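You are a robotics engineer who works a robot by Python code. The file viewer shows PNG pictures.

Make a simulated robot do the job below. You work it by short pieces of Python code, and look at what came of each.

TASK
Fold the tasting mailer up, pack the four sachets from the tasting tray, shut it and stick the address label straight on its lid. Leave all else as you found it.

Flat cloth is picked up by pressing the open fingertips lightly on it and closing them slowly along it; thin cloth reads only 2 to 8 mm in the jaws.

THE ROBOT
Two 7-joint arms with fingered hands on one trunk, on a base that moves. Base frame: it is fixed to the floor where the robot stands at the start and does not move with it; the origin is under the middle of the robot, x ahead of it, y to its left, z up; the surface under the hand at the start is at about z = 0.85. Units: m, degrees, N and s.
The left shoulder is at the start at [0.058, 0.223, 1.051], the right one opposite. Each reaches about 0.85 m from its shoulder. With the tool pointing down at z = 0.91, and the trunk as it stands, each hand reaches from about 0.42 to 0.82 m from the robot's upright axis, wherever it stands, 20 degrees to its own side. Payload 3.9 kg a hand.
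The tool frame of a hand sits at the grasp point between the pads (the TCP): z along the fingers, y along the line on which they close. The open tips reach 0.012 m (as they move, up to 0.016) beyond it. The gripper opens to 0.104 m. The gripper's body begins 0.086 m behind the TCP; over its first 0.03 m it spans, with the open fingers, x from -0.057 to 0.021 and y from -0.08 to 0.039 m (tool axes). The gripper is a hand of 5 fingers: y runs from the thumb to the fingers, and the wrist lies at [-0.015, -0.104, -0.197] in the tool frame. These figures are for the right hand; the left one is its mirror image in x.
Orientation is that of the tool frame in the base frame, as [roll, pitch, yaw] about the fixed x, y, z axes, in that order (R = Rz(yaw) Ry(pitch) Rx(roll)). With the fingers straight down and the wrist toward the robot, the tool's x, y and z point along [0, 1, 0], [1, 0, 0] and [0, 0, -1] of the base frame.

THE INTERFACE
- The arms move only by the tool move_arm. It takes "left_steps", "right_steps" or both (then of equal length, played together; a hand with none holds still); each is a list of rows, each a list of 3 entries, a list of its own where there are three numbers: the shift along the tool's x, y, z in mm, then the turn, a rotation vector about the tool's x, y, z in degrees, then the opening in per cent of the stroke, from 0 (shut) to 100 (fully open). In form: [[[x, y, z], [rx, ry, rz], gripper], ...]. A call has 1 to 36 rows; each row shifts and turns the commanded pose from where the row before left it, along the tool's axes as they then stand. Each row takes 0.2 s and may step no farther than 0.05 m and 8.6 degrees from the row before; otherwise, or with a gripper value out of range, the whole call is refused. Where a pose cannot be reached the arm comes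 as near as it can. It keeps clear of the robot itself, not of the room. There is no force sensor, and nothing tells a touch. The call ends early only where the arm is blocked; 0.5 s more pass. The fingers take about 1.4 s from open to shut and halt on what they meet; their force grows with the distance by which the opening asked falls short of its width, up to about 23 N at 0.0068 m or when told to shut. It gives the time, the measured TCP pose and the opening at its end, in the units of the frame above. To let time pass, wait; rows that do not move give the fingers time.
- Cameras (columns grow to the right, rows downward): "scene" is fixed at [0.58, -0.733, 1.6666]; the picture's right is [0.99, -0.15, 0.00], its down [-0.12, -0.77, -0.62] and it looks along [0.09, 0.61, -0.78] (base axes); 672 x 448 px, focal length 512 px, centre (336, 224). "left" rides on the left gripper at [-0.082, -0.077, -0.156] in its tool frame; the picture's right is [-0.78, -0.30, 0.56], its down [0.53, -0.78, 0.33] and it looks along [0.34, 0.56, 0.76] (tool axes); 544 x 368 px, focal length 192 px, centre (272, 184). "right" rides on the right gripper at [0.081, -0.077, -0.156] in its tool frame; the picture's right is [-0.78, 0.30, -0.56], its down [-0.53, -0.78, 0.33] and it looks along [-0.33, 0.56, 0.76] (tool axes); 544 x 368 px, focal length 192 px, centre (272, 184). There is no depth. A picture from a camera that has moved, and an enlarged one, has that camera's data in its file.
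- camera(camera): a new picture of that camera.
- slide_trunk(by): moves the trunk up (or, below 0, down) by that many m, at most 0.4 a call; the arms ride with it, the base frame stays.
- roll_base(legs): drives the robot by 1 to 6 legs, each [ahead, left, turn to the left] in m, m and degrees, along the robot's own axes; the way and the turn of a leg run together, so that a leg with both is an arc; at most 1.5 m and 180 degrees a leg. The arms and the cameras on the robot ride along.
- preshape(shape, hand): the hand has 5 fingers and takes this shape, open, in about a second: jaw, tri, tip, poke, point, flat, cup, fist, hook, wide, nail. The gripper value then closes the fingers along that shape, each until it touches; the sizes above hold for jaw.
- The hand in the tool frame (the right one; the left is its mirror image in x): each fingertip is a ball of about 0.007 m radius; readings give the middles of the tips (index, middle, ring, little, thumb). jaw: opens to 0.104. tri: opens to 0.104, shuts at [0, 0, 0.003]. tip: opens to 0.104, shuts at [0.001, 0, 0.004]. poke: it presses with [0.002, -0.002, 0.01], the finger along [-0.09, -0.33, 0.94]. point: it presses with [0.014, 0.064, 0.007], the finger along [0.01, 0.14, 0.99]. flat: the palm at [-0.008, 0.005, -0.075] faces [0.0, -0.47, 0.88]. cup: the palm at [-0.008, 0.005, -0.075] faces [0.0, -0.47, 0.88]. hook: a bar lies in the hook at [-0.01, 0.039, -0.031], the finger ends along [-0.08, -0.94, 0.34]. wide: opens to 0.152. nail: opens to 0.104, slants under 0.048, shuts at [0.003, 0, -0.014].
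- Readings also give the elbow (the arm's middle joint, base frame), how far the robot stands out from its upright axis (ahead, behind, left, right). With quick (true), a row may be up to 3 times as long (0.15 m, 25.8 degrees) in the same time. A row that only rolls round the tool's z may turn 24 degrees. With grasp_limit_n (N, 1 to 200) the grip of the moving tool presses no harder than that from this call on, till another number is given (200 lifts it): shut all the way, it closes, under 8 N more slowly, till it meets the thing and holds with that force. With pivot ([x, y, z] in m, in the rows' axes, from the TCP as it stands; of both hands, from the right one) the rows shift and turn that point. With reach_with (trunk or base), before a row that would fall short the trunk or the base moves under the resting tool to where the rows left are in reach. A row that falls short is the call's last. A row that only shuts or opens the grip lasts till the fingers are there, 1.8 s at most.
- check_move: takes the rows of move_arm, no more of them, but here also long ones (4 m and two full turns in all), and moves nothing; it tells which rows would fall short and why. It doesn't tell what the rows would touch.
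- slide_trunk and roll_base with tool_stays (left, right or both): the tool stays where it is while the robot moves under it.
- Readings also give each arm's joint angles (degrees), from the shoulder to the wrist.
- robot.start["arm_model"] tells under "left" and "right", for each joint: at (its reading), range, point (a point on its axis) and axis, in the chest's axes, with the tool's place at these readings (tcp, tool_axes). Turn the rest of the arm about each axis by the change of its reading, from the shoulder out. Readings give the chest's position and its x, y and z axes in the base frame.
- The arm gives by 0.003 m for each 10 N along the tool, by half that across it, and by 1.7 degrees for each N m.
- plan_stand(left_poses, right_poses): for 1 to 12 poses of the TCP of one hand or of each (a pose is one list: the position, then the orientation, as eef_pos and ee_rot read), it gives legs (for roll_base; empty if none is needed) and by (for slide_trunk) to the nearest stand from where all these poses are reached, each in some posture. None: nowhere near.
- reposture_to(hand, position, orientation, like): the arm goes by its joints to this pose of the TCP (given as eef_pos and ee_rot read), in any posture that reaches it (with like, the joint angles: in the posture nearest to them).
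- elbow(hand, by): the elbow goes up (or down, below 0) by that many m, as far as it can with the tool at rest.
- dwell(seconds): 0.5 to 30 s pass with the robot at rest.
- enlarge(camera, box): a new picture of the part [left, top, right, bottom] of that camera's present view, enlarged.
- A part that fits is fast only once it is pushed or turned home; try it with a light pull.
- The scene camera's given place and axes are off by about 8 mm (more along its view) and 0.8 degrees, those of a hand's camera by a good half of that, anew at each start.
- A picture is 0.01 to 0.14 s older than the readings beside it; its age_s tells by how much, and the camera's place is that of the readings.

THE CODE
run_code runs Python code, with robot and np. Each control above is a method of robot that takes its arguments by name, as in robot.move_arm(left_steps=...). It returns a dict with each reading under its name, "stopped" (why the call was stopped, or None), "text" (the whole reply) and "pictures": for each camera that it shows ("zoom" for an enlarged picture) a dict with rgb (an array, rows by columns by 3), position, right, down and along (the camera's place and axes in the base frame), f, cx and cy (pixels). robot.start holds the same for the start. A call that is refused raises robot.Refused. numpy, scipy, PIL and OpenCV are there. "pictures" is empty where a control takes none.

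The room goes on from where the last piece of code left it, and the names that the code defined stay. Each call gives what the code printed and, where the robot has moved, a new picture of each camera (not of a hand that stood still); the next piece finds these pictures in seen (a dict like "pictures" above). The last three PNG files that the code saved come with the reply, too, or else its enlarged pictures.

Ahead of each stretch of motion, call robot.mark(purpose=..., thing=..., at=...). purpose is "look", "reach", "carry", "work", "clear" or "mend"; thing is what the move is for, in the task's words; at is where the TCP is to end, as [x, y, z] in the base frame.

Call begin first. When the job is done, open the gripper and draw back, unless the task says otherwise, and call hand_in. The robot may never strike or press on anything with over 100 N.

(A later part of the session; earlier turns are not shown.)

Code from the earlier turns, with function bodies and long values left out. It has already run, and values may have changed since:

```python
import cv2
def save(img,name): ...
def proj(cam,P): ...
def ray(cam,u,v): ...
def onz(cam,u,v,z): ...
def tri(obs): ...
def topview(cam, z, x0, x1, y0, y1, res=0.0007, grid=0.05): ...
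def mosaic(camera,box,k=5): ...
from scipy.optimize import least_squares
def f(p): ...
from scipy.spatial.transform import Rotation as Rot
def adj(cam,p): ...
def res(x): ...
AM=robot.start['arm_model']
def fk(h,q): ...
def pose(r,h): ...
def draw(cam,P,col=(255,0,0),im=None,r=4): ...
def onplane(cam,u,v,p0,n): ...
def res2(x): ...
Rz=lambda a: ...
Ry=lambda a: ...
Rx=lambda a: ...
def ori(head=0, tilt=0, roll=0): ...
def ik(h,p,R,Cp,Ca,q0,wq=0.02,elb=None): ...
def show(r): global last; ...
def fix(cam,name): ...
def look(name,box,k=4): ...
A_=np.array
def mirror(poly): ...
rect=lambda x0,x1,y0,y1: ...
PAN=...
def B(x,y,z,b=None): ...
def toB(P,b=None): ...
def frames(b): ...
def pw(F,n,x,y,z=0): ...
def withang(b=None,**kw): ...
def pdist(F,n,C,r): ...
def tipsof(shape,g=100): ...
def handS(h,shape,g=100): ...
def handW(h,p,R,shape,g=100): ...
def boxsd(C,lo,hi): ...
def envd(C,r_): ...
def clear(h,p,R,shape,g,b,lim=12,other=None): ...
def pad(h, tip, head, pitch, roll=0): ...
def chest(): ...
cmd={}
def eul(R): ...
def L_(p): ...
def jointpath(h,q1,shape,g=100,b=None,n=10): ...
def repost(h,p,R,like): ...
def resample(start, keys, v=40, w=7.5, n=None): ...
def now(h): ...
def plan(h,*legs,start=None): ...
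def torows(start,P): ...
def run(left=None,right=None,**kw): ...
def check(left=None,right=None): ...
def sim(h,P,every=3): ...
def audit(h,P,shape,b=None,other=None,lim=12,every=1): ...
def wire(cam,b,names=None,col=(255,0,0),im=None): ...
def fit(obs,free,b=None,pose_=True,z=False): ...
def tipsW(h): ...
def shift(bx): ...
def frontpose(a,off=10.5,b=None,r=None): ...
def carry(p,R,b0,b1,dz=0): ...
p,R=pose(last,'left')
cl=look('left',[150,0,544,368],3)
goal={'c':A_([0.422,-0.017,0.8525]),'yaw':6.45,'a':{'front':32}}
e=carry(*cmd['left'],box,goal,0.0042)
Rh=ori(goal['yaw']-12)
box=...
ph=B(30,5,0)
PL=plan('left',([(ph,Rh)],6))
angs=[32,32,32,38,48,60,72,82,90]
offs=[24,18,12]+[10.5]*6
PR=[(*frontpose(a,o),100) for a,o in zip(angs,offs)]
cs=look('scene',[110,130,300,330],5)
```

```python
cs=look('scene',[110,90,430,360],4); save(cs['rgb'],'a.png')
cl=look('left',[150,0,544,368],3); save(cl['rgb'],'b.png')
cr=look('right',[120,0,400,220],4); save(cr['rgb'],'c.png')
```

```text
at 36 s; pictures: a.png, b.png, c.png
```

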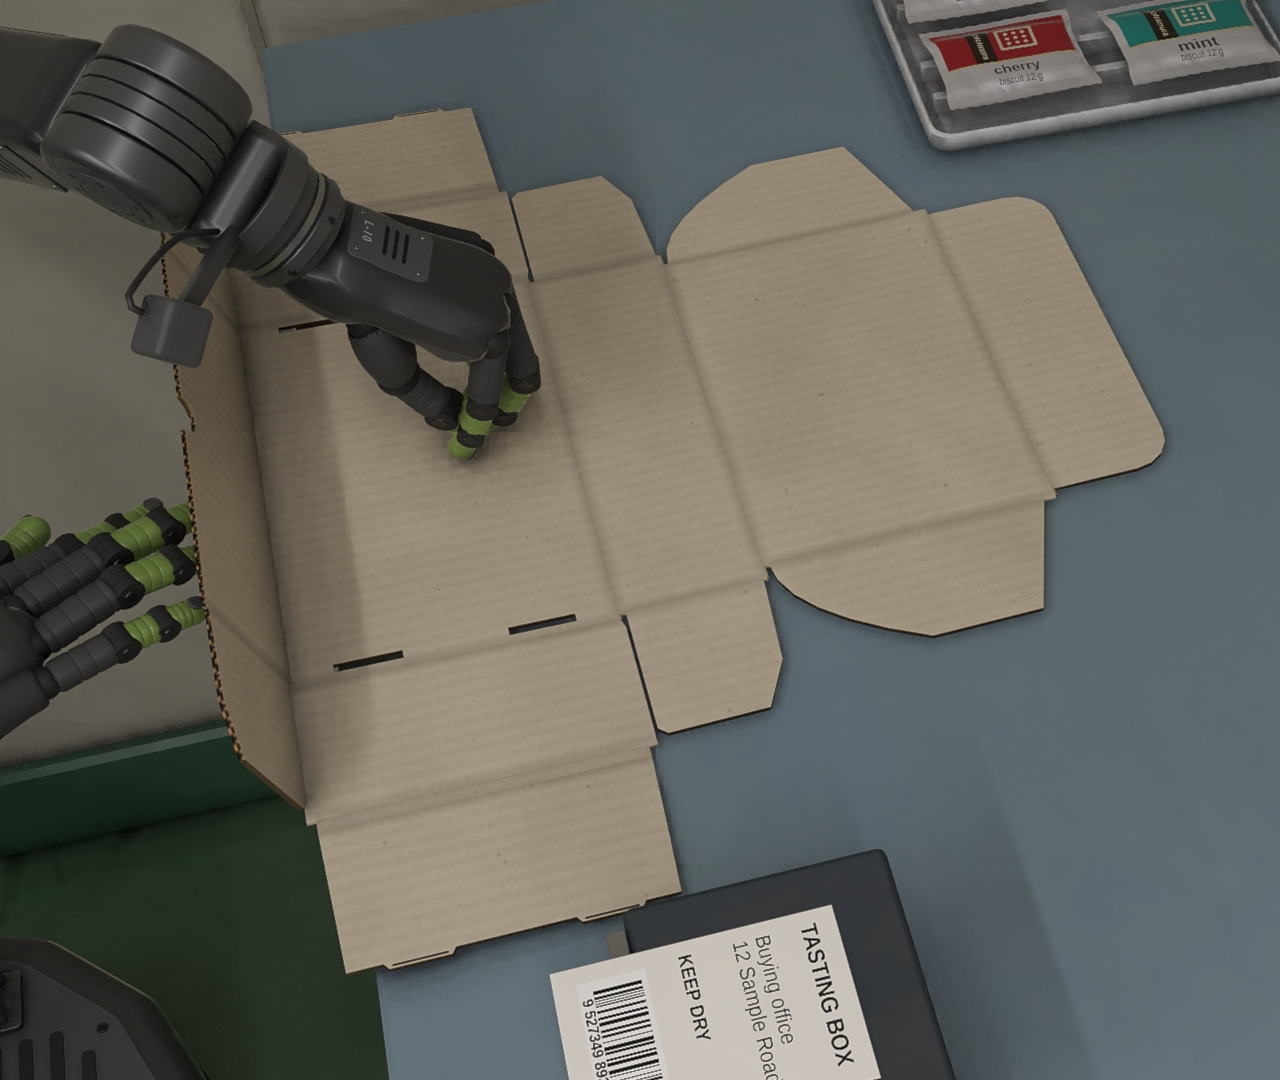

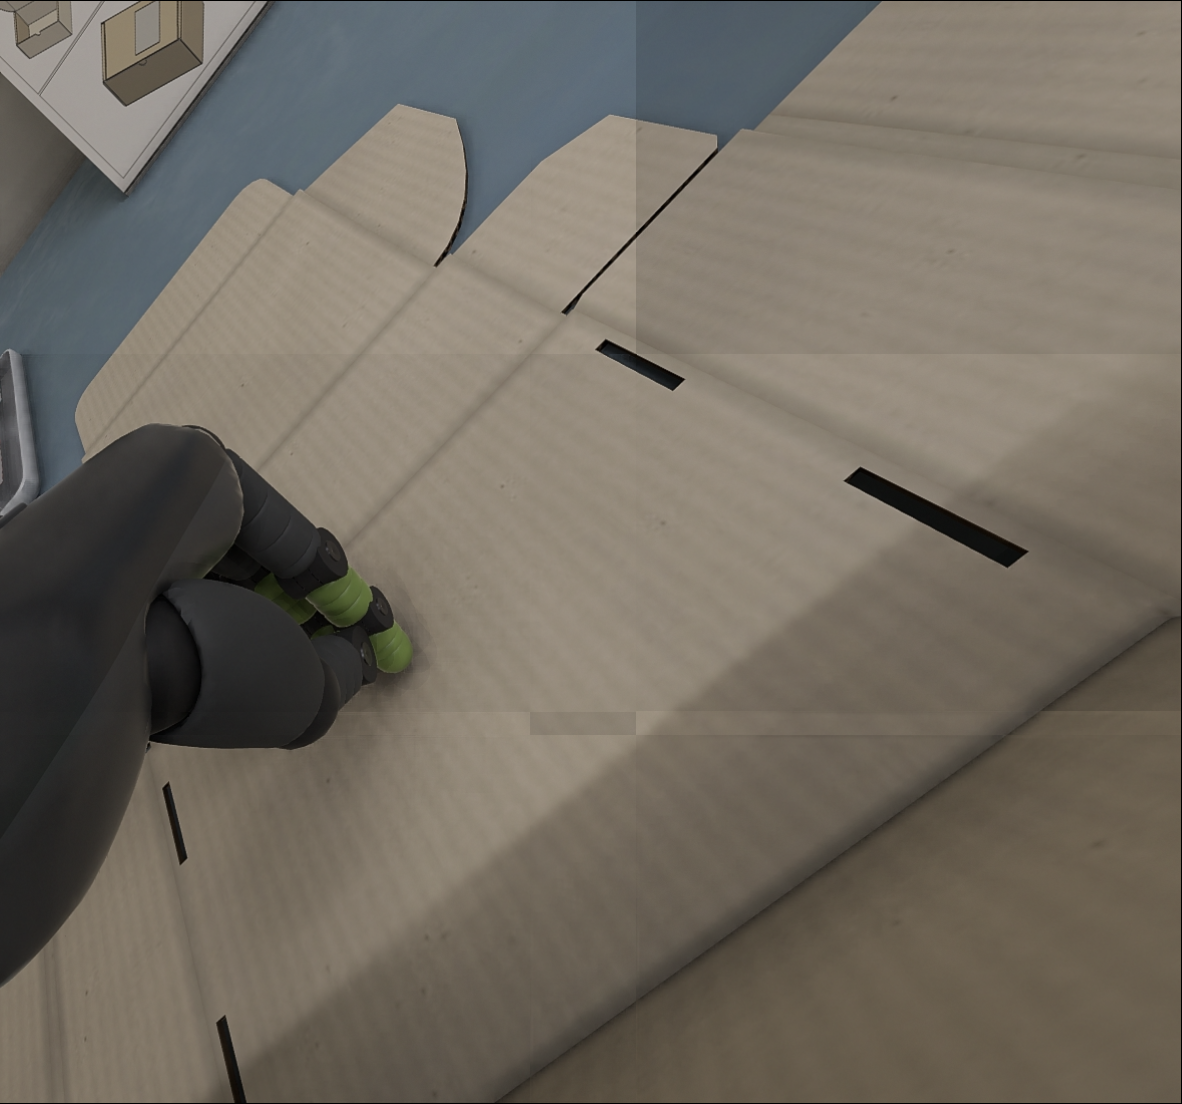

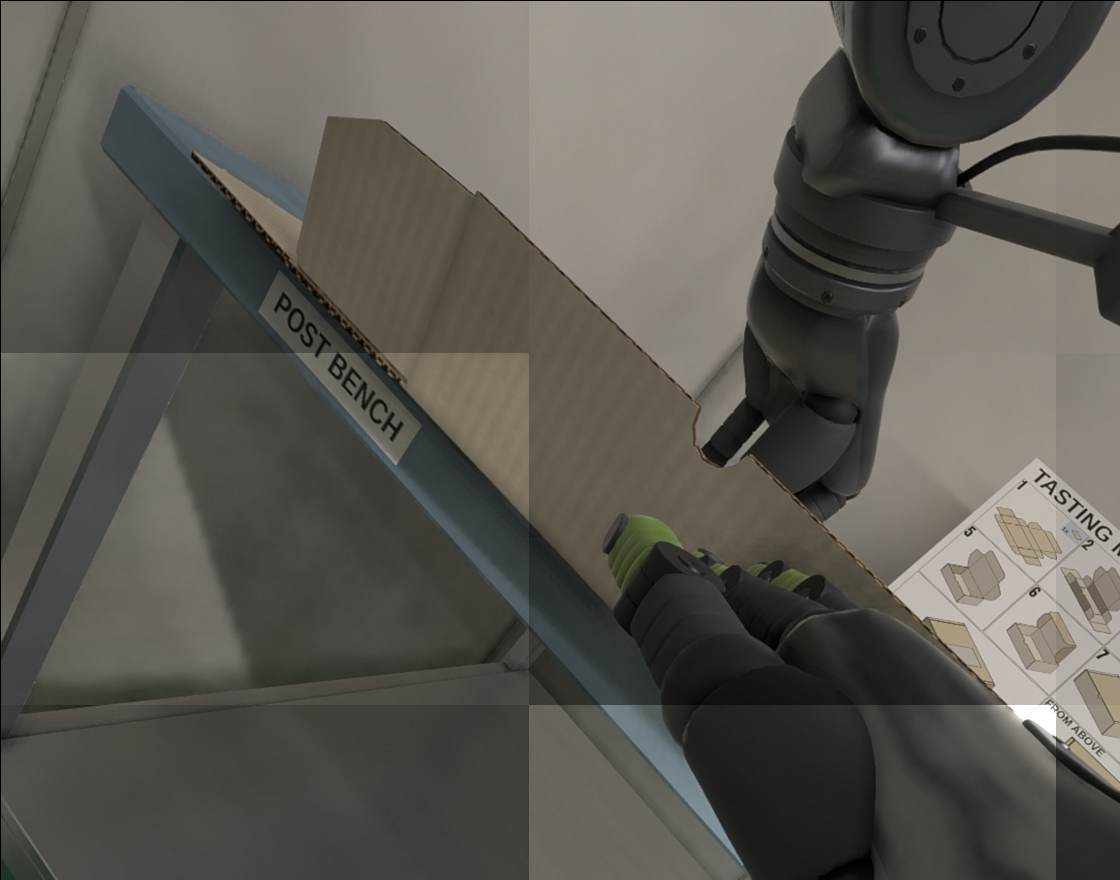

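```python
b=withang(front=65,tilt=2,back=2)
obs=[(cs,'base',(-42,-117.3),(368,661)),(cs,'base',(42,-117.3),(542,624)),(cs,'lid',(310.5,-113),(1056,497)),(cs,'lid',(310.5,113),(926,210)),(cs,'eFR',(-136.5,-196),(241,757)),(cs,'iR',(-73,-279.5),(346,972)),(cs,'iL',(73,279.5),(471,108)),
(cl,'base',(-42,-117.3),(936,517)),(cl,'base',(42,-117.3),(640,365)),(cl,'base',(42,117.3),(175,823)),(cl,'wR',(280,-179),(399,104)),
(cr,'front',(-154.5,121.3,-1.3),(478,193)),(cr,'iL',(-73,279.5),(197,152))]
b=fit(obs,['front','tilt','back','sL','sR'],b,z=True)
print(toB(tipsW('right'),b).round(),toB(tipsW('left'),b).round())
p,R=pose(last,'right'); print(clear('right',p,R,'flat',100,b,15))
```

```text
c [ 0.4312 -0.0189  0.8503] yaw 8.2 {'front': 71.6, 'back': 4.3, 'sL': 0.1, 'sR': 0.6} tilt 4.078550763415974 res [-3.  1. -2.  4.  1.  2. -0.  1.  1.  4. -4.  1. -1.  2. -4. -2. -2.  0. -2.  1.  0. -3.  0. -1. -2. -2.]
[[-124.  -32.   48.]
 [-102.  -42.   54.]
 [-100.  -67.   52.]
 [-109. -100.   53.]
 [-177.  -30.   54.]] [[26.  1. 14.]
 [37. 17. 13.]
 [39. 32. 17.]
 [44. 46. 29.]
 [34.  8. 18.]]
front:ringT -1(-126,-67)
at 36 s; pictures: none, as the robot has not moved
```

```python
box={'c':A_([0.4312,-0.0189,0.8525]),'yaw':8.2,'a':{'front':90}}
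def frontpose(a,off=11,b=None,r=55):
    b=b or box; F=frames(withang(b,front=a)); tip=pw(F,'front',-81-r,-42,-off)
    return pad('right',tip,40,np.interp(a,[0,30,90,130],[0,4,16,34]))
angs=[86,94,102,110,116,120]; rs=[52,52,53,54,55,55]
PR=[(*frontpose(a,r=r_),100) for a,r_ in zip(angs,rs)]
print(toB(cmd['right'][0]).round(),toB(PR[0][0]).round())
audit('right',PR,'flat',lambda i:withang(front=angs[i]),other=handW('left',*pose(last,'left'),'jaw',0),lim=8)
print(clear('left',*pose(last,'left'),'jaw',0,withang(front=122),30))
PL=plan('left',([(cmd['left'][0]-[0,0,0.003],cmd['left'][1])],3))
r=run(PL,PR)
cs=look('scene',[110,130,300,330],5); save(wire(cs,withang(front=120),['base','front','eFR','eFL']),'a.png')
```

```text
[-176.  -78.  -16.] [-175.  -78.  -15.]
0 front:ringT 1(-133,-66)
1 front:ringT 1(-134,-66)
2 front:ringT 1(-136,-66)
3 front:ringT 1(-137,-66)
4 front:ringT 2(-139,-66)
5 front:ringT 2(-139,-66)
base:midT 4(35,15) | front:th1 27(-181,10) | table:midT 7
t 37.7 stopped None
left [0.4588, -0.0089, 0.8624] [179.1, 0.0, 84.4] w 0.0002 jaw q [45.8, 18.3, -49.4, 91.0, 23.3, -76.2, 35.4] elb [0.1238, 0.201, 0.9822]
right [0.2876, -0.1257, 0.8652] [167.2, 0.1, 130.6] w 0.0 flat q [40.8, 40.2, -73.4, 130.0, 11.2, -66.0, 53.5] elb [0.1634, -0.5327, 0.9991]
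left err mm [ 3.9 -0.3  5.9] deg [-0.1 -0.9 -0. ] tips [[-5.2, -1.0, 2.5], [12.3, 5.6, 3.5], [27.3, 3.9, -0.1], [42.2, 5.8, -12.4], [3.0, 5.3, -0.8]]
right err mm [-3.6 -0.6  2.6] deg [ 0.1 -0.3  0.6] tips [[10.9, 94.2, -21.1], [-11.0, 105.9, -19.8], [-31.6, 99.5, -26.0], [-55.0, 74.5, -36.7], [40.1, 56.3, -47.9]]
at 38 s; pictures: scene, right, a.png
```

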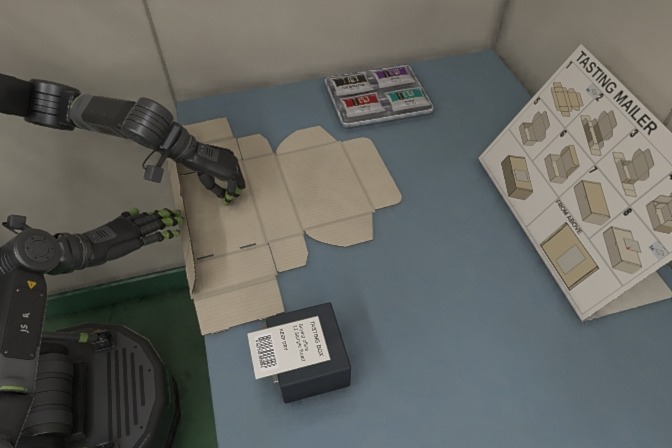

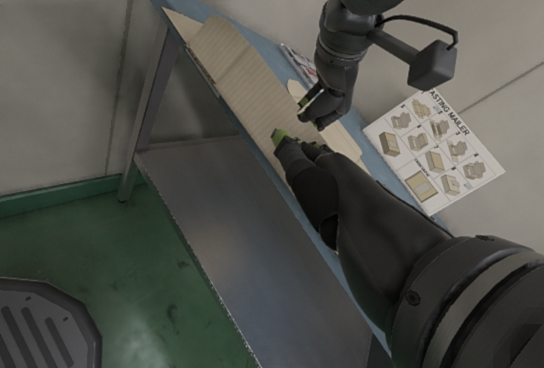

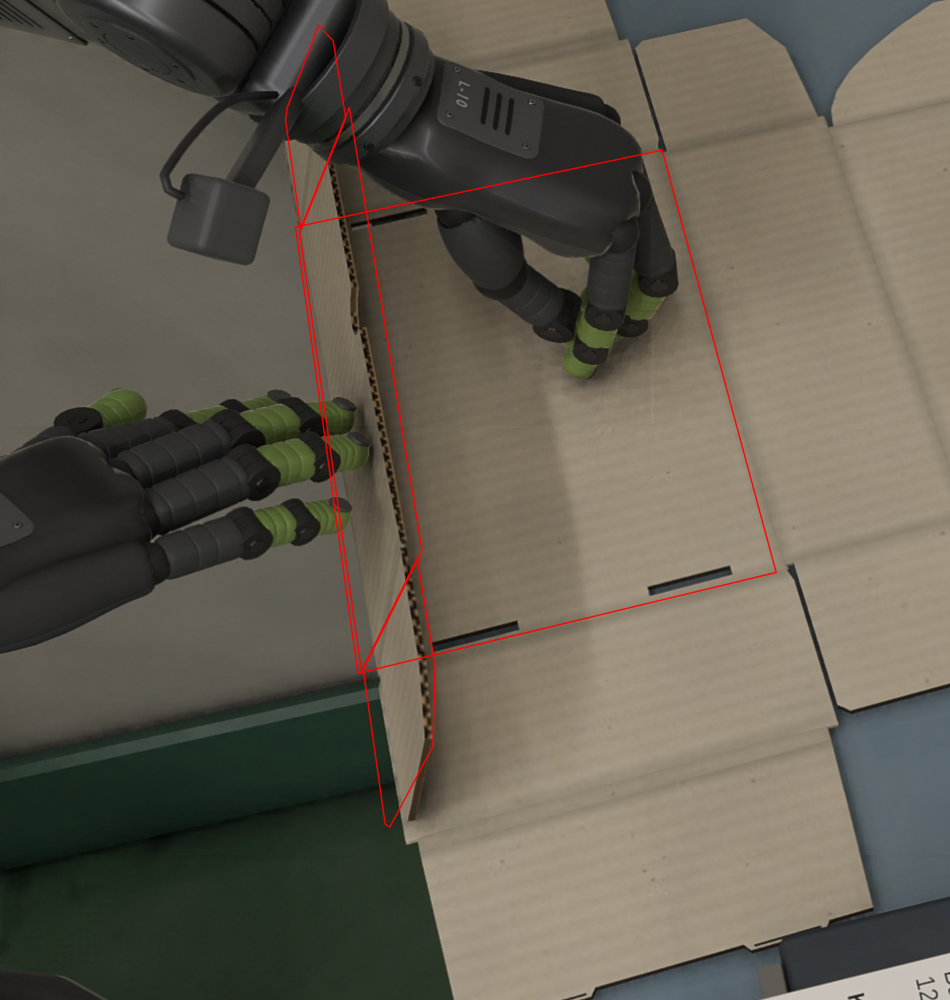

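```python
box=fit([(cs,'base',(42,-117.3),(690,581)),(cs,'base',(81,122),(664,150)),(cs,'iR',(73,-279.5),(873,908)),(cs,'sR',(-80.5,-200),(407,843)),(cs,'eFR',(-136.5,-196,0),(428,738)),(cs,'front',(-154.5,-10,0),(364,329)),(cs,'back',(157,114),(831,124))],['front'],withang(front=107))
a0=box['a']['front']; print(toB(tipsW('right')).round())
p1,R1=cmd['right']; d=Rz(box['yaw'])@A_([np.cos(np.radians(18)),0,-np.sin(np.radians(18))])
PR=plan('right',([(p1+d*0.0105,R1)],5.5))
r=run(None,PR)
cs1=look('scene',[150,130,260,310],6)
PR=plan('right',([(p1-d*0.012,R1),frontpose(80,14)],12,5))
robot.mark(purpose='clear',thing='tasting mailer front wall',at=L_(PR[-1][0]))
r=run(None,PR); import time; time.sleep(1)
cs=look('scene',[150,130,260,310],6)
save(np.hstack([wire(cs1,withang(front=117),['base','front','eFR']),wire(cs,withang(front=90),['base','front','eFR'])]),'a.png')
```

```text
c [ 0.4347 -0.0183  0.8525] yaw 9.5 {'front': 111.2} tilt None res [ 0. -1. -1. -2. -0.  0. -1. -1.  1.  5. -0. -1.  1. -2.]
[[ -94.  -27.   54.]
 [ -72.  -40.   55.]
 [ -68.  -62.   60.]
 [ -79.  -95.   65.]
 [-146.  -24.   72.]]
t 38.6 stopped None
left [0.4587, -0.0089, 0.8625] [179.1, 0.0, 84.4] w 0.0002 jaw q [45.8, 18.3, -49.4, 91.0, 23.3, -76.2, 35.4] elb [0.1238, 0.201, 0.9822]
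right [0.2988, -0.1225, 0.8596] [167.1, 0.1, 130.7] w 0.0 flat q [41.3, 39.7, -73.1, 128.0, 12.0, -64.6, 52.8] elb [0.1716, -0.5286, 1.0027]
right err mm [-2.2  1.   0.2] deg [ 0.2 -0.4  0.7] tips [[10.9, 94.2, -21.1], [-11.0, 105.9, -19.8], [-33.2, 97.4, -24.2], [-55.0, 74.5, -36.7], [40.1, 56.3, -47.9]]
t 40.2 stopped None
left [0.4589, -0.0089, 0.8624] [179.2, 0.0, 84.4] w 0.0002 jaw q [45.7, 18.3, -49.5, 90.8, 23.3, -76.0, 35.4] elb [0.1274, 0.2008, 0.9865]
right [0.2665, -0.1227, 0.8359] [151.9, -0.1, 129.9] w 0.0 flat q [24.0, 42.9, -74.5, 128.6, -23.0, -51.5, 65.7] elb [0.1011, -0.5536, 0.9683]
right err mm [ 0.1  0.4 -0.2] deg [ 0.1 -0.  -0.1] tips [[10.9, 94.2, -21.1], [-11.0, 105.9, -19.8], [-33.2, 97.4, -24.2], [-55.0, 74.5, -36.7], [40.1, 56.3, -47.9]]
at 40 s; pictures: scene, right, a.png
```

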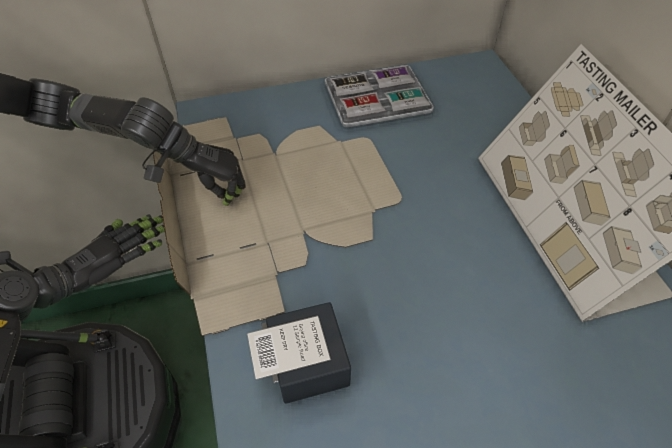

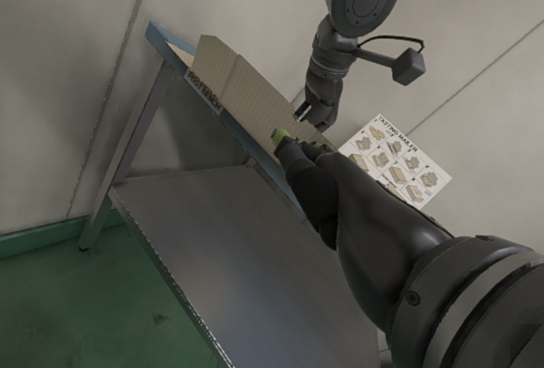

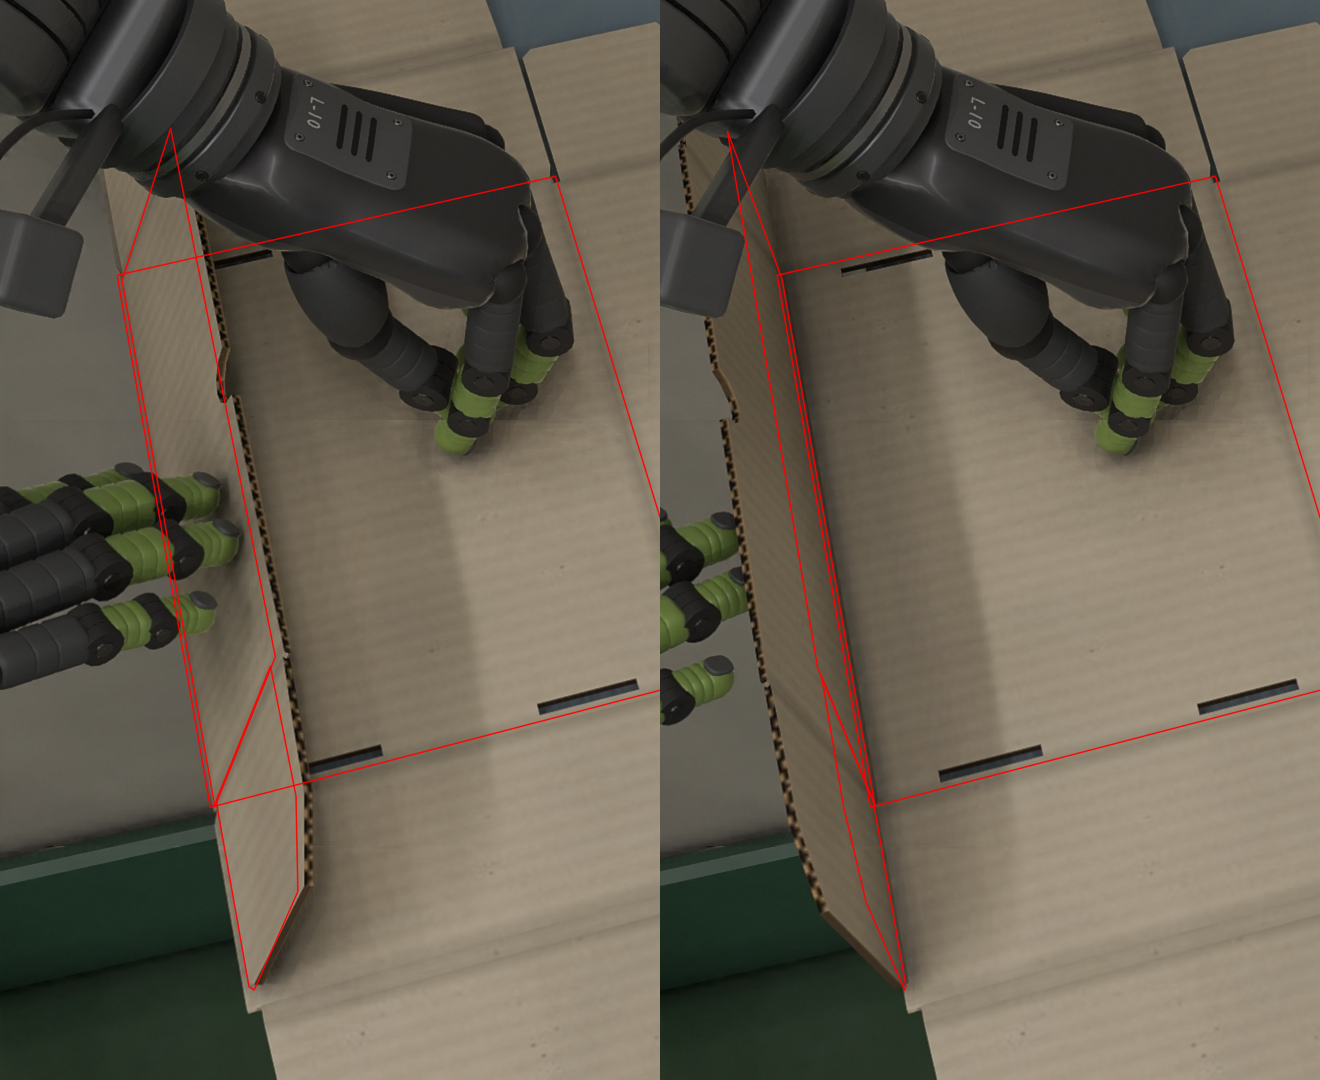

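```python
b1=fit([(cs1,'eFR',(-136.5,-196,0),(309,884)),(cs1,'front',(-154.5,-10,0),(237,398)),(cs1,'front',(-154.5,-121.3,0),(285,654))],['front'],pose_=False)
box=fit([(cs,'eFR',(-136.5,-196,0),(823-660,908)),(cs,'front',(-154.5,-10,0),(724-660,420)),(cs,'front',(-154.5,-121.3,0),(763-660,684))],['front'],pose_=False)
print(clear('right',*pose(last,'right'),'flat',100,box,15))
cr=look('right',[200,80,360,200],6); save(wire(cr,box,['front']),'a.png')
```

```text
c [ 0.4347 -0.0183  0.8525] yaw 9.5 {'front': 121.0} tilt None res [-2.  8. -2. -1.  3.  4.]
c [ 0.4347 -0.0183  0.8525] yaw 9.5 {'front': 78.4} tilt None res [ 1.  8. -1. -3.  2.  0.]
front:ringT 3(-136,-66)
at 40 s; pictures: a.png
```

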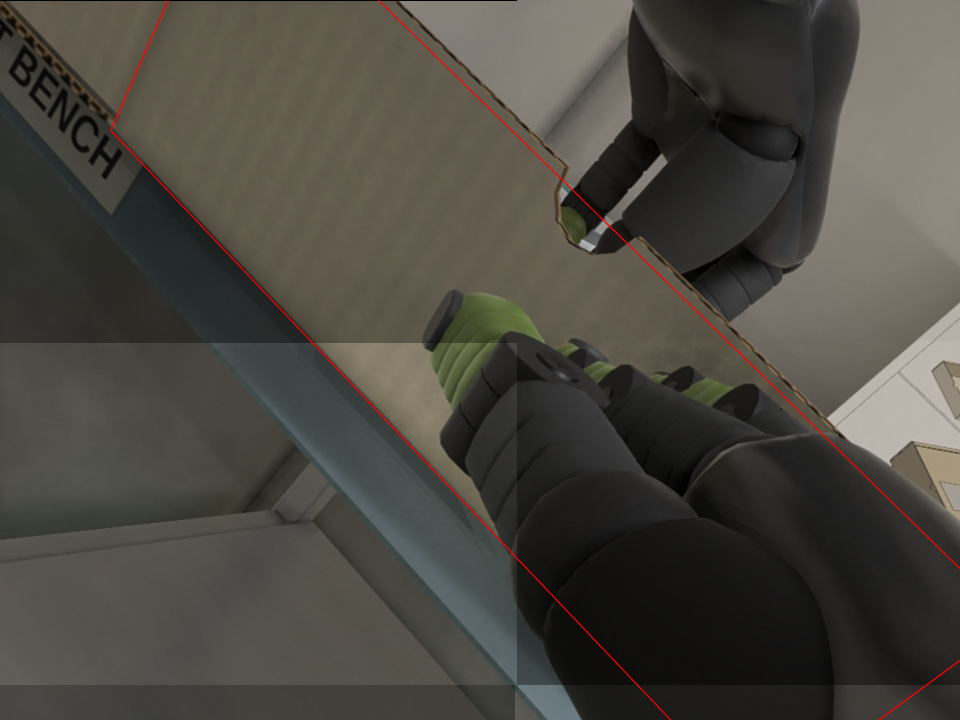

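```python
PAN['front']=('base',(-81,0),(0,1,0),rect(-156.5,-81,-121.3,121.3))
def frontpose(a,off=11,b=None,r=57):
    b=b or box; F=frames(withang(b,front=a)); tip=pw(F,'front',-81-r,-42,-off)
    return pad('right',tip,40,np.interp(a,[0,30,80,120,142],[0,4,14,32,46]))
angs=[90,102,114,124,132,138,141]
PR=[(*frontpose(a),100) for a in angs]
LS=handW('left',*pose(last,'left'),'jaw',0)
audit('right',PR,'flat',lambda i:withang(front=angs[i]),other=LS,lim=8)
print(clear('left',*pose(last,'left'),'jaw',0,withang(front=141),30))
robot.mark(purpose='work',thing='tasting mailer front wall',at=L_(PR[-1][0]))
r=run(None,PR)
cs1=look('scene',[150,130,260,310],6)
PR=plan('right',([frontpose(125),frontpose(105),frontpose(85,16),frontpose(78,24)],14,7))
robot.mark(purpose='clear',thing='tasting mailer front wall',at=L_(PR[-1][0]))
r=run(None,PR); time.sleep(1)
cs=look('scene',[150,130,260,310],6)
save(np.hstack([wire(cs1,withang(front=138),['base','front','eFR']),wire(cs,withang(front=90),['base','front','eFR'])]),'a.png')
```

```text
0 front:ringT 1(-139,-66)
1 front:ringT 1(-140,-66)
2 front:ringT 2(-141,-66)
3 front:midT 2(-138,-42)
4 front:midT 2(-138,-42)
5 front:midT 2(-138,-42)
6 front:midT 2(-138,-42) | HANDS palm-cam 36
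base:midT -1(32,14) | front:th1 8(-177,10) | table:midT 2
t 42.1 stopped None
left [0.4588, -0.0089, 0.8624] [179.1, 0.0, 84.4] w 0.0002 jaw q [45.8, 18.3, -49.5, 90.9, 23.3, -76.1, 35.4] elb [0.1274, 0.2008, 0.9865]
right [0.3081, -0.1285, 0.8858] [-177.0, 0.0, 130.4] w 0.0 flat q [53.7, 34.2, -71.2, 122.6, 36.8, -79.0, 47.4] elb [0.2146, -0.4978, 1.0336]
right err mm [-1.1 -1.   3. ] deg [ 0.2 -0.3  0.4] tips [[13.0, 93.4, -21.3], [-9.3, 105.0, -18.8], [-34.9, 97.4, -23.2], [-55.0, 74.5, -36.7], [40.1, 56.3, -47.9]]
t 44.0 stopped None
left [0.4589, -0.0089, 0.8624] [179.2, 0.0, 84.4] w 0.0002 jaw q [45.8, 18.3, -49.4, 90.9, 23.3, -76.2, 35.4] elb [0.1244, 0.1975, 0.9845]
right [0.255, -0.1229, 0.8352] [151.6, -0.1, 130.1] w 0.0 flat q [22.9, 43.5, -75.7, 129.8, -25.7, -52.1, 67.1] elb [0.0944, -0.5547, 0.9689]
right err mm [0.1 1.9 0.7] deg [0.1 0.1 0.1] tips [[13.0, 93.4, -21.3], [-11.3, 106.0, -19.8], [-31.6, 94.2, -19.9], [-55.0, 74.5, -36.7], [40.1, 56.3, -47.9]]
at 44 s; pictures: scene, right, a.png
```

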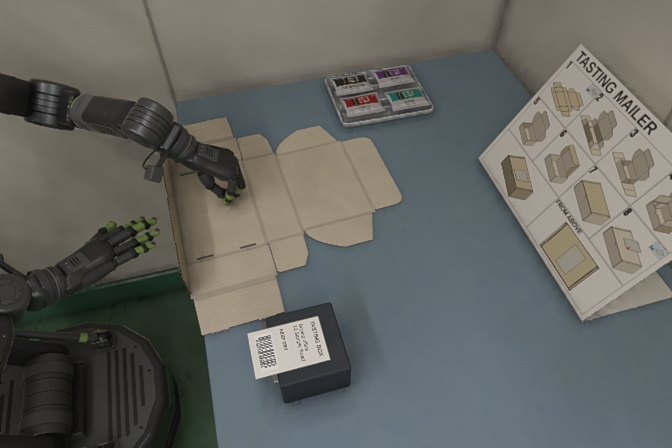

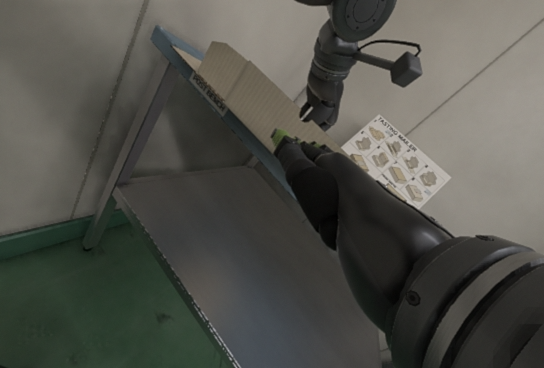

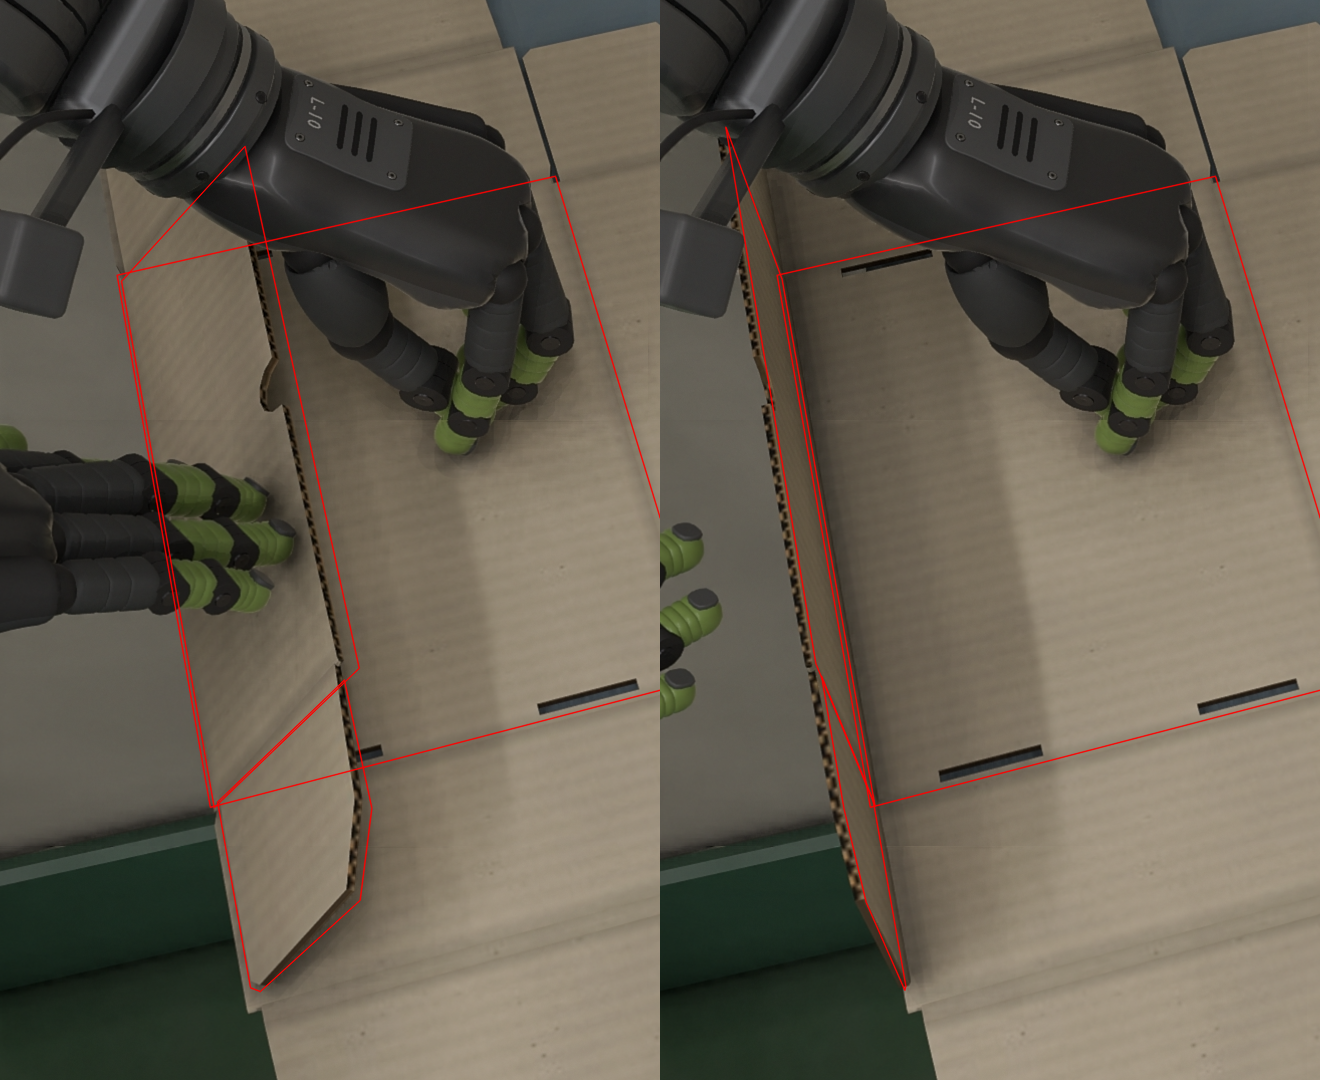

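```python
box['a']['front']=89.5
def drawhand(cam,S_,im=None,col=(0,255,255)):
    im=cam['rgb'].copy() if im is None else im; C,r_,n=S_
    for c,rr in list(zip(C,r_))[::2]:
        z=(c-cam['position'])@cam['along']; u,v=proj(cam,c)[0]; cv2.circle(im,(int(u),int(v)),int(cam['f']*rr/z),col,1)
    return im
cs=look('scene',[90,70,280,240],6)
save(drawhand(cs,handW('left',*pose(last,'left'),'jaw',0)),'a.png')
cr=look('right',[200,0,460,200],4)
save(drawhand(cr,handW('left',*pose(last,'left'),'jaw',0)),'b.png')
print(last['stands out'],last['chest position'])
```

```text
[0.598, 0.359, 0.387, 0.505] [-0.1002, -0.144, 1.1999]
at 44 s; pictures: a.png, b.png
```

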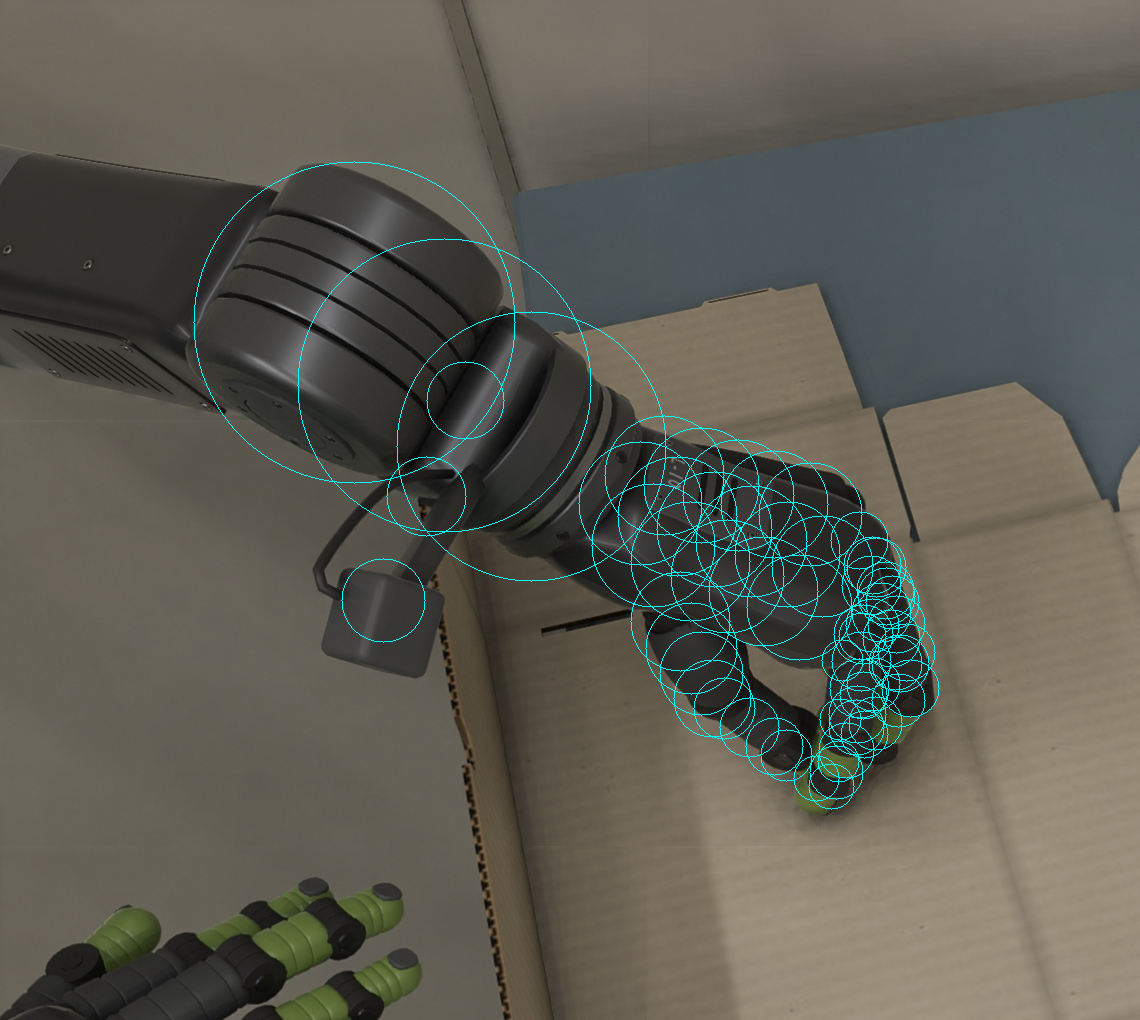

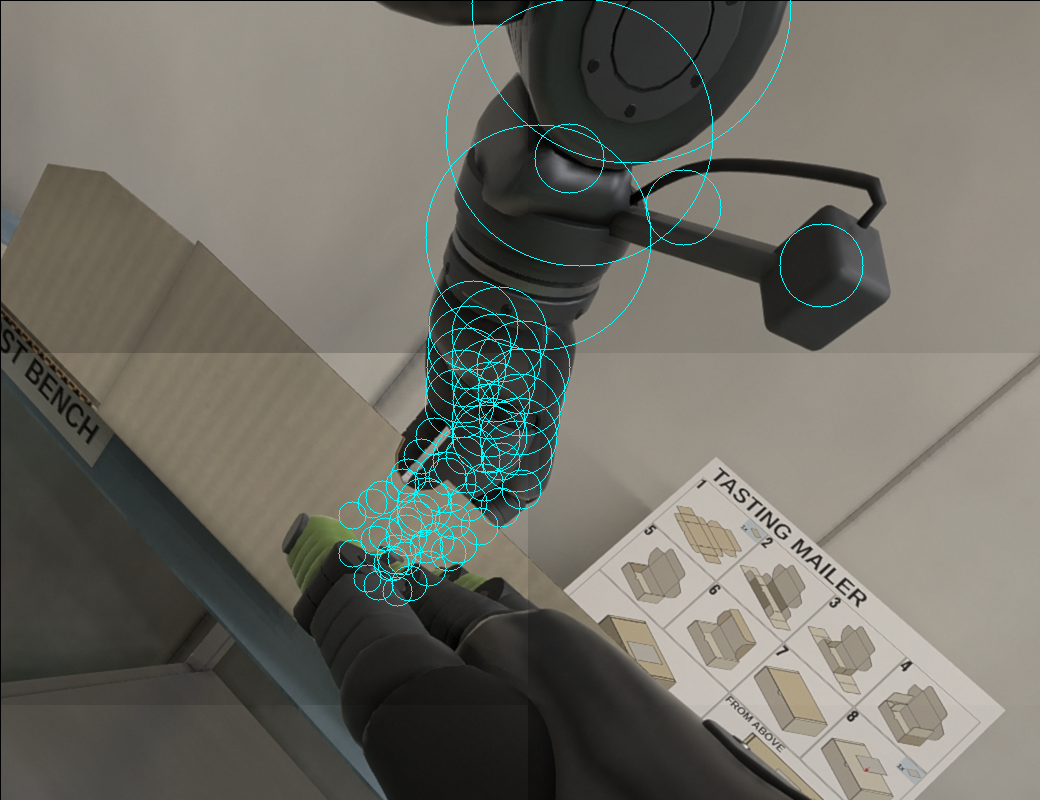

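```python
def shoulder(h,Cp=None,Ca=None):
    if Cp is None: Cp,Ca=chest()
    return Cp+Ca@A_(AM[h]['point'][1])
def standchest(x,y,hd): return A_([x,y,1.198])+Rz(hd)@A_([-0.021,-0.003,0]),Rz(hd)@Ry(1.4)
WR=lambda h:A_([0.015 if h=='left' else -0.015,-0.104,-0.197])
def opt(h,shape,g,b,p0,R0_,goalf,touch=(),marg=5,other=None,sh=None,wrot=3,wpos=0.0,panels=None,envm=14,sub=2,Rref=None):
    C0,r_,n=handS(h,shape,g); tipi=[max(i for i,k in enumerate(n) if k==t) for t in('idxT','midT','ringT','litT','thT')]
    sel=sorted(set(list(range(0,len(C0),sub))+tipi+[i for i,k in enumerate(n) if k in('cam','wrist')])); C0=C0[sel]; r_=r_[sel]; n=[n[i] for i in sel]; tipi=[sel.index(i) for i in tipi]
    F=frames(b); panels=panels or list(PAN); sh=shoulder(h) if sh is None else sh; Rref=R0_ if Rref is None else Rref
    M={k:A_([(-0.5 if any(k==tk and nn.startswith(tn) for tk,tn in touch) else marg) for nn in n]) for k in panels}
    tipm=A_([2.5 if nn.endswith('T') else envm*0.6 for nn in n])
    def f(x):
        R=Rot.from_rotvec(x[3:]).as_matrix()@R0_; p=p0+x[:3]; C=p+C0@R.T; r=[goalf(F,C[tipi],p,R)]
        for k in panels: r.append(np.maximum(M[k]-pdist(F,k,C,r_)[0],0)*2)
        e=envd(C,r_); r+=[np.maximum(tipm-e['table']*1000,0)*2,np.maximum(35-e['wall']*1000,0),np.maximum(envm-e['printer']*1000,0)*2]
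        if other is not None:
            D=(np.linalg.norm(C[:,None]-other[0][None,::3],axis=-1)-r_[:,None]-other[1][None,::3]).min(1); r.append(np.maximum(30-D*1000,0))
        d=np.linalg.norm(p+R@WR(h)-sh); r.append([max(d-0.575,0)*1000,max(0.29-d,0)*1000]); r.append(Rot.from_matrix(R@Rref.T).as_rotvec()*wrot); r.append(x[:3]*wpos)
        return np.concatenate([np.ravel(v) for v in r])
    s=least_squares(f,np.zeros(6),x_scale=[.01]*3+[.1]*3,max_nfev=40)
    return p0+s.x[:3],Rot.from_rotvec(s.x[3:]).as_matrix()@R0_,np.linalg.norm(s.fun)
def inpanel(F,n,P): R,t=F[n]; return (A_(P)-t)@R*1000
def desc(h,p,R,b=None):
    a=Rz(-(b or box)['yaw'])@R@A_([0,.602,.799]); return 'axis head %.0f pitch %.0f z %s x %s wrist %s'%(np.degrees(np.arctan2(a[1],a[0])),np.degrees(-np.arcsin(a[2])),(Rz(-(b or box)['yaw'])@R[:,2]).round(2),(Rz(-(b or box)['yaw'])@R[:,0]).round(2),(p+R@WR(h)).round(3))
bb={'c':A_([0.425,-0.017,0.8525]),'yaw':6.45,'a':{'front':89.5}}
Cp2,Ca2=standchest(0.0,-0.2,32); shR=shoulder('right',Cp2,Ca2); print(shR,shoulder('left',Cp2,Ca2))
def sidepose(theta,b,inpl=15):
    n=Rz(b['yaw'])@A_([np.sin(np.radians(theta)),0,-np.cos(np.radians(theta))]); u=Rz(b['yaw'])@A_([np.cos(np.radians(theta)),0,np.sin(np.radians(theta))]); yb=Rz(b['yaw'])@A_([0,1,0.])
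    z=yb*np.cos(np.radians(inpl))-u*np.sin(np.radians(inpl)); return np.stack([np.cross(n,z),n,z],1)
for g in(35,60):
  print('g',g); p=None
  for thb in(30,45,60,75,90,105,115,125,135):
    b=withang(bb,back=thb,lid=thb*0.06); F=frames(b)
    def goalf(F,T,p,R):
        q=inpanel(F,'back',T[1]); return [(q[2]+8.8)*2,max(-106-q[1],0)*2,max(q[0]-81-65,0)*0.15]
    R=sidepose(thb,b) if p is None else Rot.from_rotvec(Rz(b['yaw'])@A_([0,-1,0])*np.radians(thb-prev)*0.8).as_matrix()@R
    p=pw(F,'back',81+90,-105,-9)-R@tipsof('jaw',g)[1]/1000; prev=thb
    p,R,c=opt('right','jaw',g,b,p,R,goalf,touch=[(k,t) for k in('back','lid') for t in('idxT','midT','ringT','litT')]+[('wR','idxT')],sh=shR,panels=['base','back','lid','eBR','wR','sR','iR','front','eFR'])
    print(thb,'cost %.1f'%c,inpanel(F,'back',p+tipsof('jaw',g)[:4]@R.T/1000).round().tolist(),desc('right',p,R,b),'\n     ',clear('right',p,R,'jaw',g,b,4))
```

```text
[ 0.1339 -0.3809  1.1979] [-0.1023 -0.0025  1.1971]
g 35
30 cost 8.7 [[212.0, -105.0, -7.0], [195.0, -105.0, -10.0], [178.0, -108.0, -12.0], [162.0, -123.0, -13.0]] axis head 65 pitch 31 z [ 0.02  1.   -0.02] x [ 0.82 -0.    0.57] wrist [ 0.563 -0.304  1.006] 
      lid:idxT 0(212,-105) | wR:palm 1(209,-192)
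45 cost 2.5 [[176.0, -97.0, -7.0], [160.0, -102.0, -9.0], [145.0, -110.0, -10.0], [134.0, -129.0, -14.0]] axis head 85 pitch 29 z [-0.38  0.92 -0.06] x [0.67 0.32 0.67] wrist [ 0.595 -0.316  1.003] 
      back:midT 1(160,-102) | lid:idxT -1(176,-97)
60 cost 0.3 [[163.0, -98.0, -8.0], [146.0, -102.0, -9.0], [131.0, -111.0, -10.0], [120.0, -129.0, -14.0]] axis head 83 pitch 25 z [-0.42  0.9  -0.09] x [0.51 0.32 0.8 ] wrist [ 0.57  -0.324  0.993] 
      back:midT 0(146,-102) | lid:idxT -1(162,-98)
75 cost 0.1 [[163.0, -96.0, -8.0], [146.0, -101.0, -9.0], [131.0, -109.0, -9.0], [120.0, -127.0, -14.0]] axis head 79 pitch 23 z [-0.42  0.89 -0.18] x [0.3  0.32 0.9 ] wrist [ 0.54  -0.328  0.995] 
      back:midT 0(146,-101) | lid:idxT -0(162,-96)
90 cost 0.1 [[162.0, -96.0, -9.0], [146.0, -101.0, -9.0], [131.0, -109.0, -9.0], [119.0, -127.0, -14.0]] axis head 75 pitch 19 z [-0.39  0.88 -0.27] x [0.08 0.32 0.94] wrist [ 0.511 -0.332  0.991] 
      back:midT 0(146,-101) | lid:idxT 0(162,-96)
105 cost 0.8 [[168.0, -97.0, -8.0], [151.0, -101.0, -9.0], [136.0, -110.0, -9.0], [125.0, -128.0, -14.0]] axis head 67 pitch 14 z [-0.25  0.9  -0.37] x [-0.19  0.33  0.93] wrist [ 0.462 -0.336  0.979] 
      back:midT 0(151,-101) | lid:idxT 0(167,-97)
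115 cost 0.1 [[163.0, -96.0, -8.0], [146.0, -101.0, -9.0], [131.0, -110.0, -9.0], [121.0, -128.0, -14.0]] axis head 65 pitch 10 z [-0.17  0.89 -0.41] x [-0.35  0.34  0.87] wrist [ 0.442 -0.337  0.96 ] 
      back:midT 0(146,-101) | lid:idxT -0(162,-96)
125 cost 0.1 [[163.0, -97.0, -8.0], [146.0, -102.0, -9.0], [131.0, -110.0, -9.0], [120.0, -129.0, -14.0]] axis head 65 pitch 7 z [-0.12  0.89 -0.44] x [-0.49  0.34  0.81] wrist [ 0.429 -0.34   0.945] 
      back:midT 0(146,-102) | lid:idxT 0(162,-97)
135 cost 0.1 [[162.0, -97.0, -8.0], [145.0, -102.0, -9.0], [130.0, -111.0, -9.0], [119.0, -129.0, -14.0]] axis head 65 pitch 3 z [-0.06  0.88 -0.46] x [-0.61  0.33  0.72] wrist [ 0.419 -0.343  0.926] 
      back:midT 0(145,-102) | lid:idxT 0(161,-97)
g 60
30 cost 7.4 [[208.0, -103.0, -8.0], [190.0, -103.0, -10.0], [174.0, -107.0, -12.0], [159.0, -125.0, -14.0]] axis head 76 pitch 26 z [-0.12  0.99  0.09] x [0.84 0.05 0.54] wrist [ 0.587 -0.322  0.996] 
      lid:idxT 1(207,-103) | wR:palm 1(209,-192)
45 cost 1.5 [[171.0, -98.0, -8.0], [154.0, -102.0, -9.0], [139.0, -111.0, -11.0], [129.0, -131.0, -15.0]] axis head 88 pitch 27 z [-0.42  0.91 -0.01] x [0.67 0.32 0.68] wrist [ 0.595 -0.325  0.999] 
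      back:midT -0(154,-102) | lid:idxT -0(170,-98) | eBR:palm 4(155,-198)
60 cost 0.2 [[163.0, -97.0, -8.0], [146.0, -103.0, -9.0], [132.0, -112.0, -10.0], [123.0, -132.0, -15.0]] axis head 86 pitch 27 z [-0.47  0.87 -0.12] x [0.48 0.37 0.79] wrist [ 0.571 -0.327  1.008] 
      back:midT 0(146,-103) | lid:idxT -0(162,-97)
75 cost 0.0 [[162.0, -96.0, -9.0], [146.0, -101.0, -9.0], [131.0, -111.0, -10.0], [122.0, -131.0, -14.0]] axis head 80 pitch 25 z [-0.44  0.87 -0.21] x [0.3  0.37 0.88] wrist [ 0.536 -0.33   1.011] 
      back:midT 0(146,-101) | lid:idxT 1(162,-96)
90 cost 0.1 [[162.0, -96.0, -9.0], [146.0, -101.0, -9.0], [131.0, -110.0, -9.0], [122.0, -131.0, -14.0]] axis head 76 pitch 22 z [-0.4   0.86 -0.31] x [0.09 0.37 0.92] wrist [ 0.503 -0.335  1.006] 
      back:midT 0(146,-101) | lid:idxT 1(161,-96)
105 cost 0.1 [[162.0, -95.0, -10.0], [146.0, -101.0, -9.0], [131.0, -110.0, -9.0], [122.0, -130.0, -14.0]] axis head 73 pitch 19 z [-0.34  0.85 -0.4 ] x [-0.14  0.38  0.92] wrist [ 0.473 -0.339  0.994] 
      back:midT 0(146,-101) | lid:idxT 2(161,-95)
115 cost 0.1 [[162.0, -95.0, -10.0], [146.0, -101.0, -9.0], [131.0, -110.0, -9.0], [122.0, -130.0, -14.0]] axis head 71 pitch 17 z [-0.29  0.84 -0.45] x [-0.28  0.38  0.88] wrist [ 0.454 -0.341  0.983] 
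      back:midT 0(146,-101) | lid:idxT 2(161,-95)
125 cost 0.1 [[162.0, -96.0, -10.0], [146.0, -101.0, -9.0], [131.0, -111.0, -9.0], [122.0, -131.0, -14.0]] axis head 69 pitch 14 z [-0.23  0.83 -0.5 ] x [-0.42  0.38  0.82] wrist [ 0.437 -0.344  0.97 ] 
      back:midT 0(146,-101) | lid:idxT 2(161,-96)
135 cost 0.1 [[161.0, -96.0, -11.0], [144.0, -101.0, -9.0], [130.0, -110.0, -9.0], [120.0, -130.0, -14.0]] axis head 68 pitch 11 z [-0.16  0.83 -0.54] x [-0.54  0.38  0.75] wrist [ 0.423 -0.346  0.953] 
      back:ringT -0(130,-110) | lid:idxT 2(159,-96)
at 44 s; pictures: none, as the robot has not moved
```

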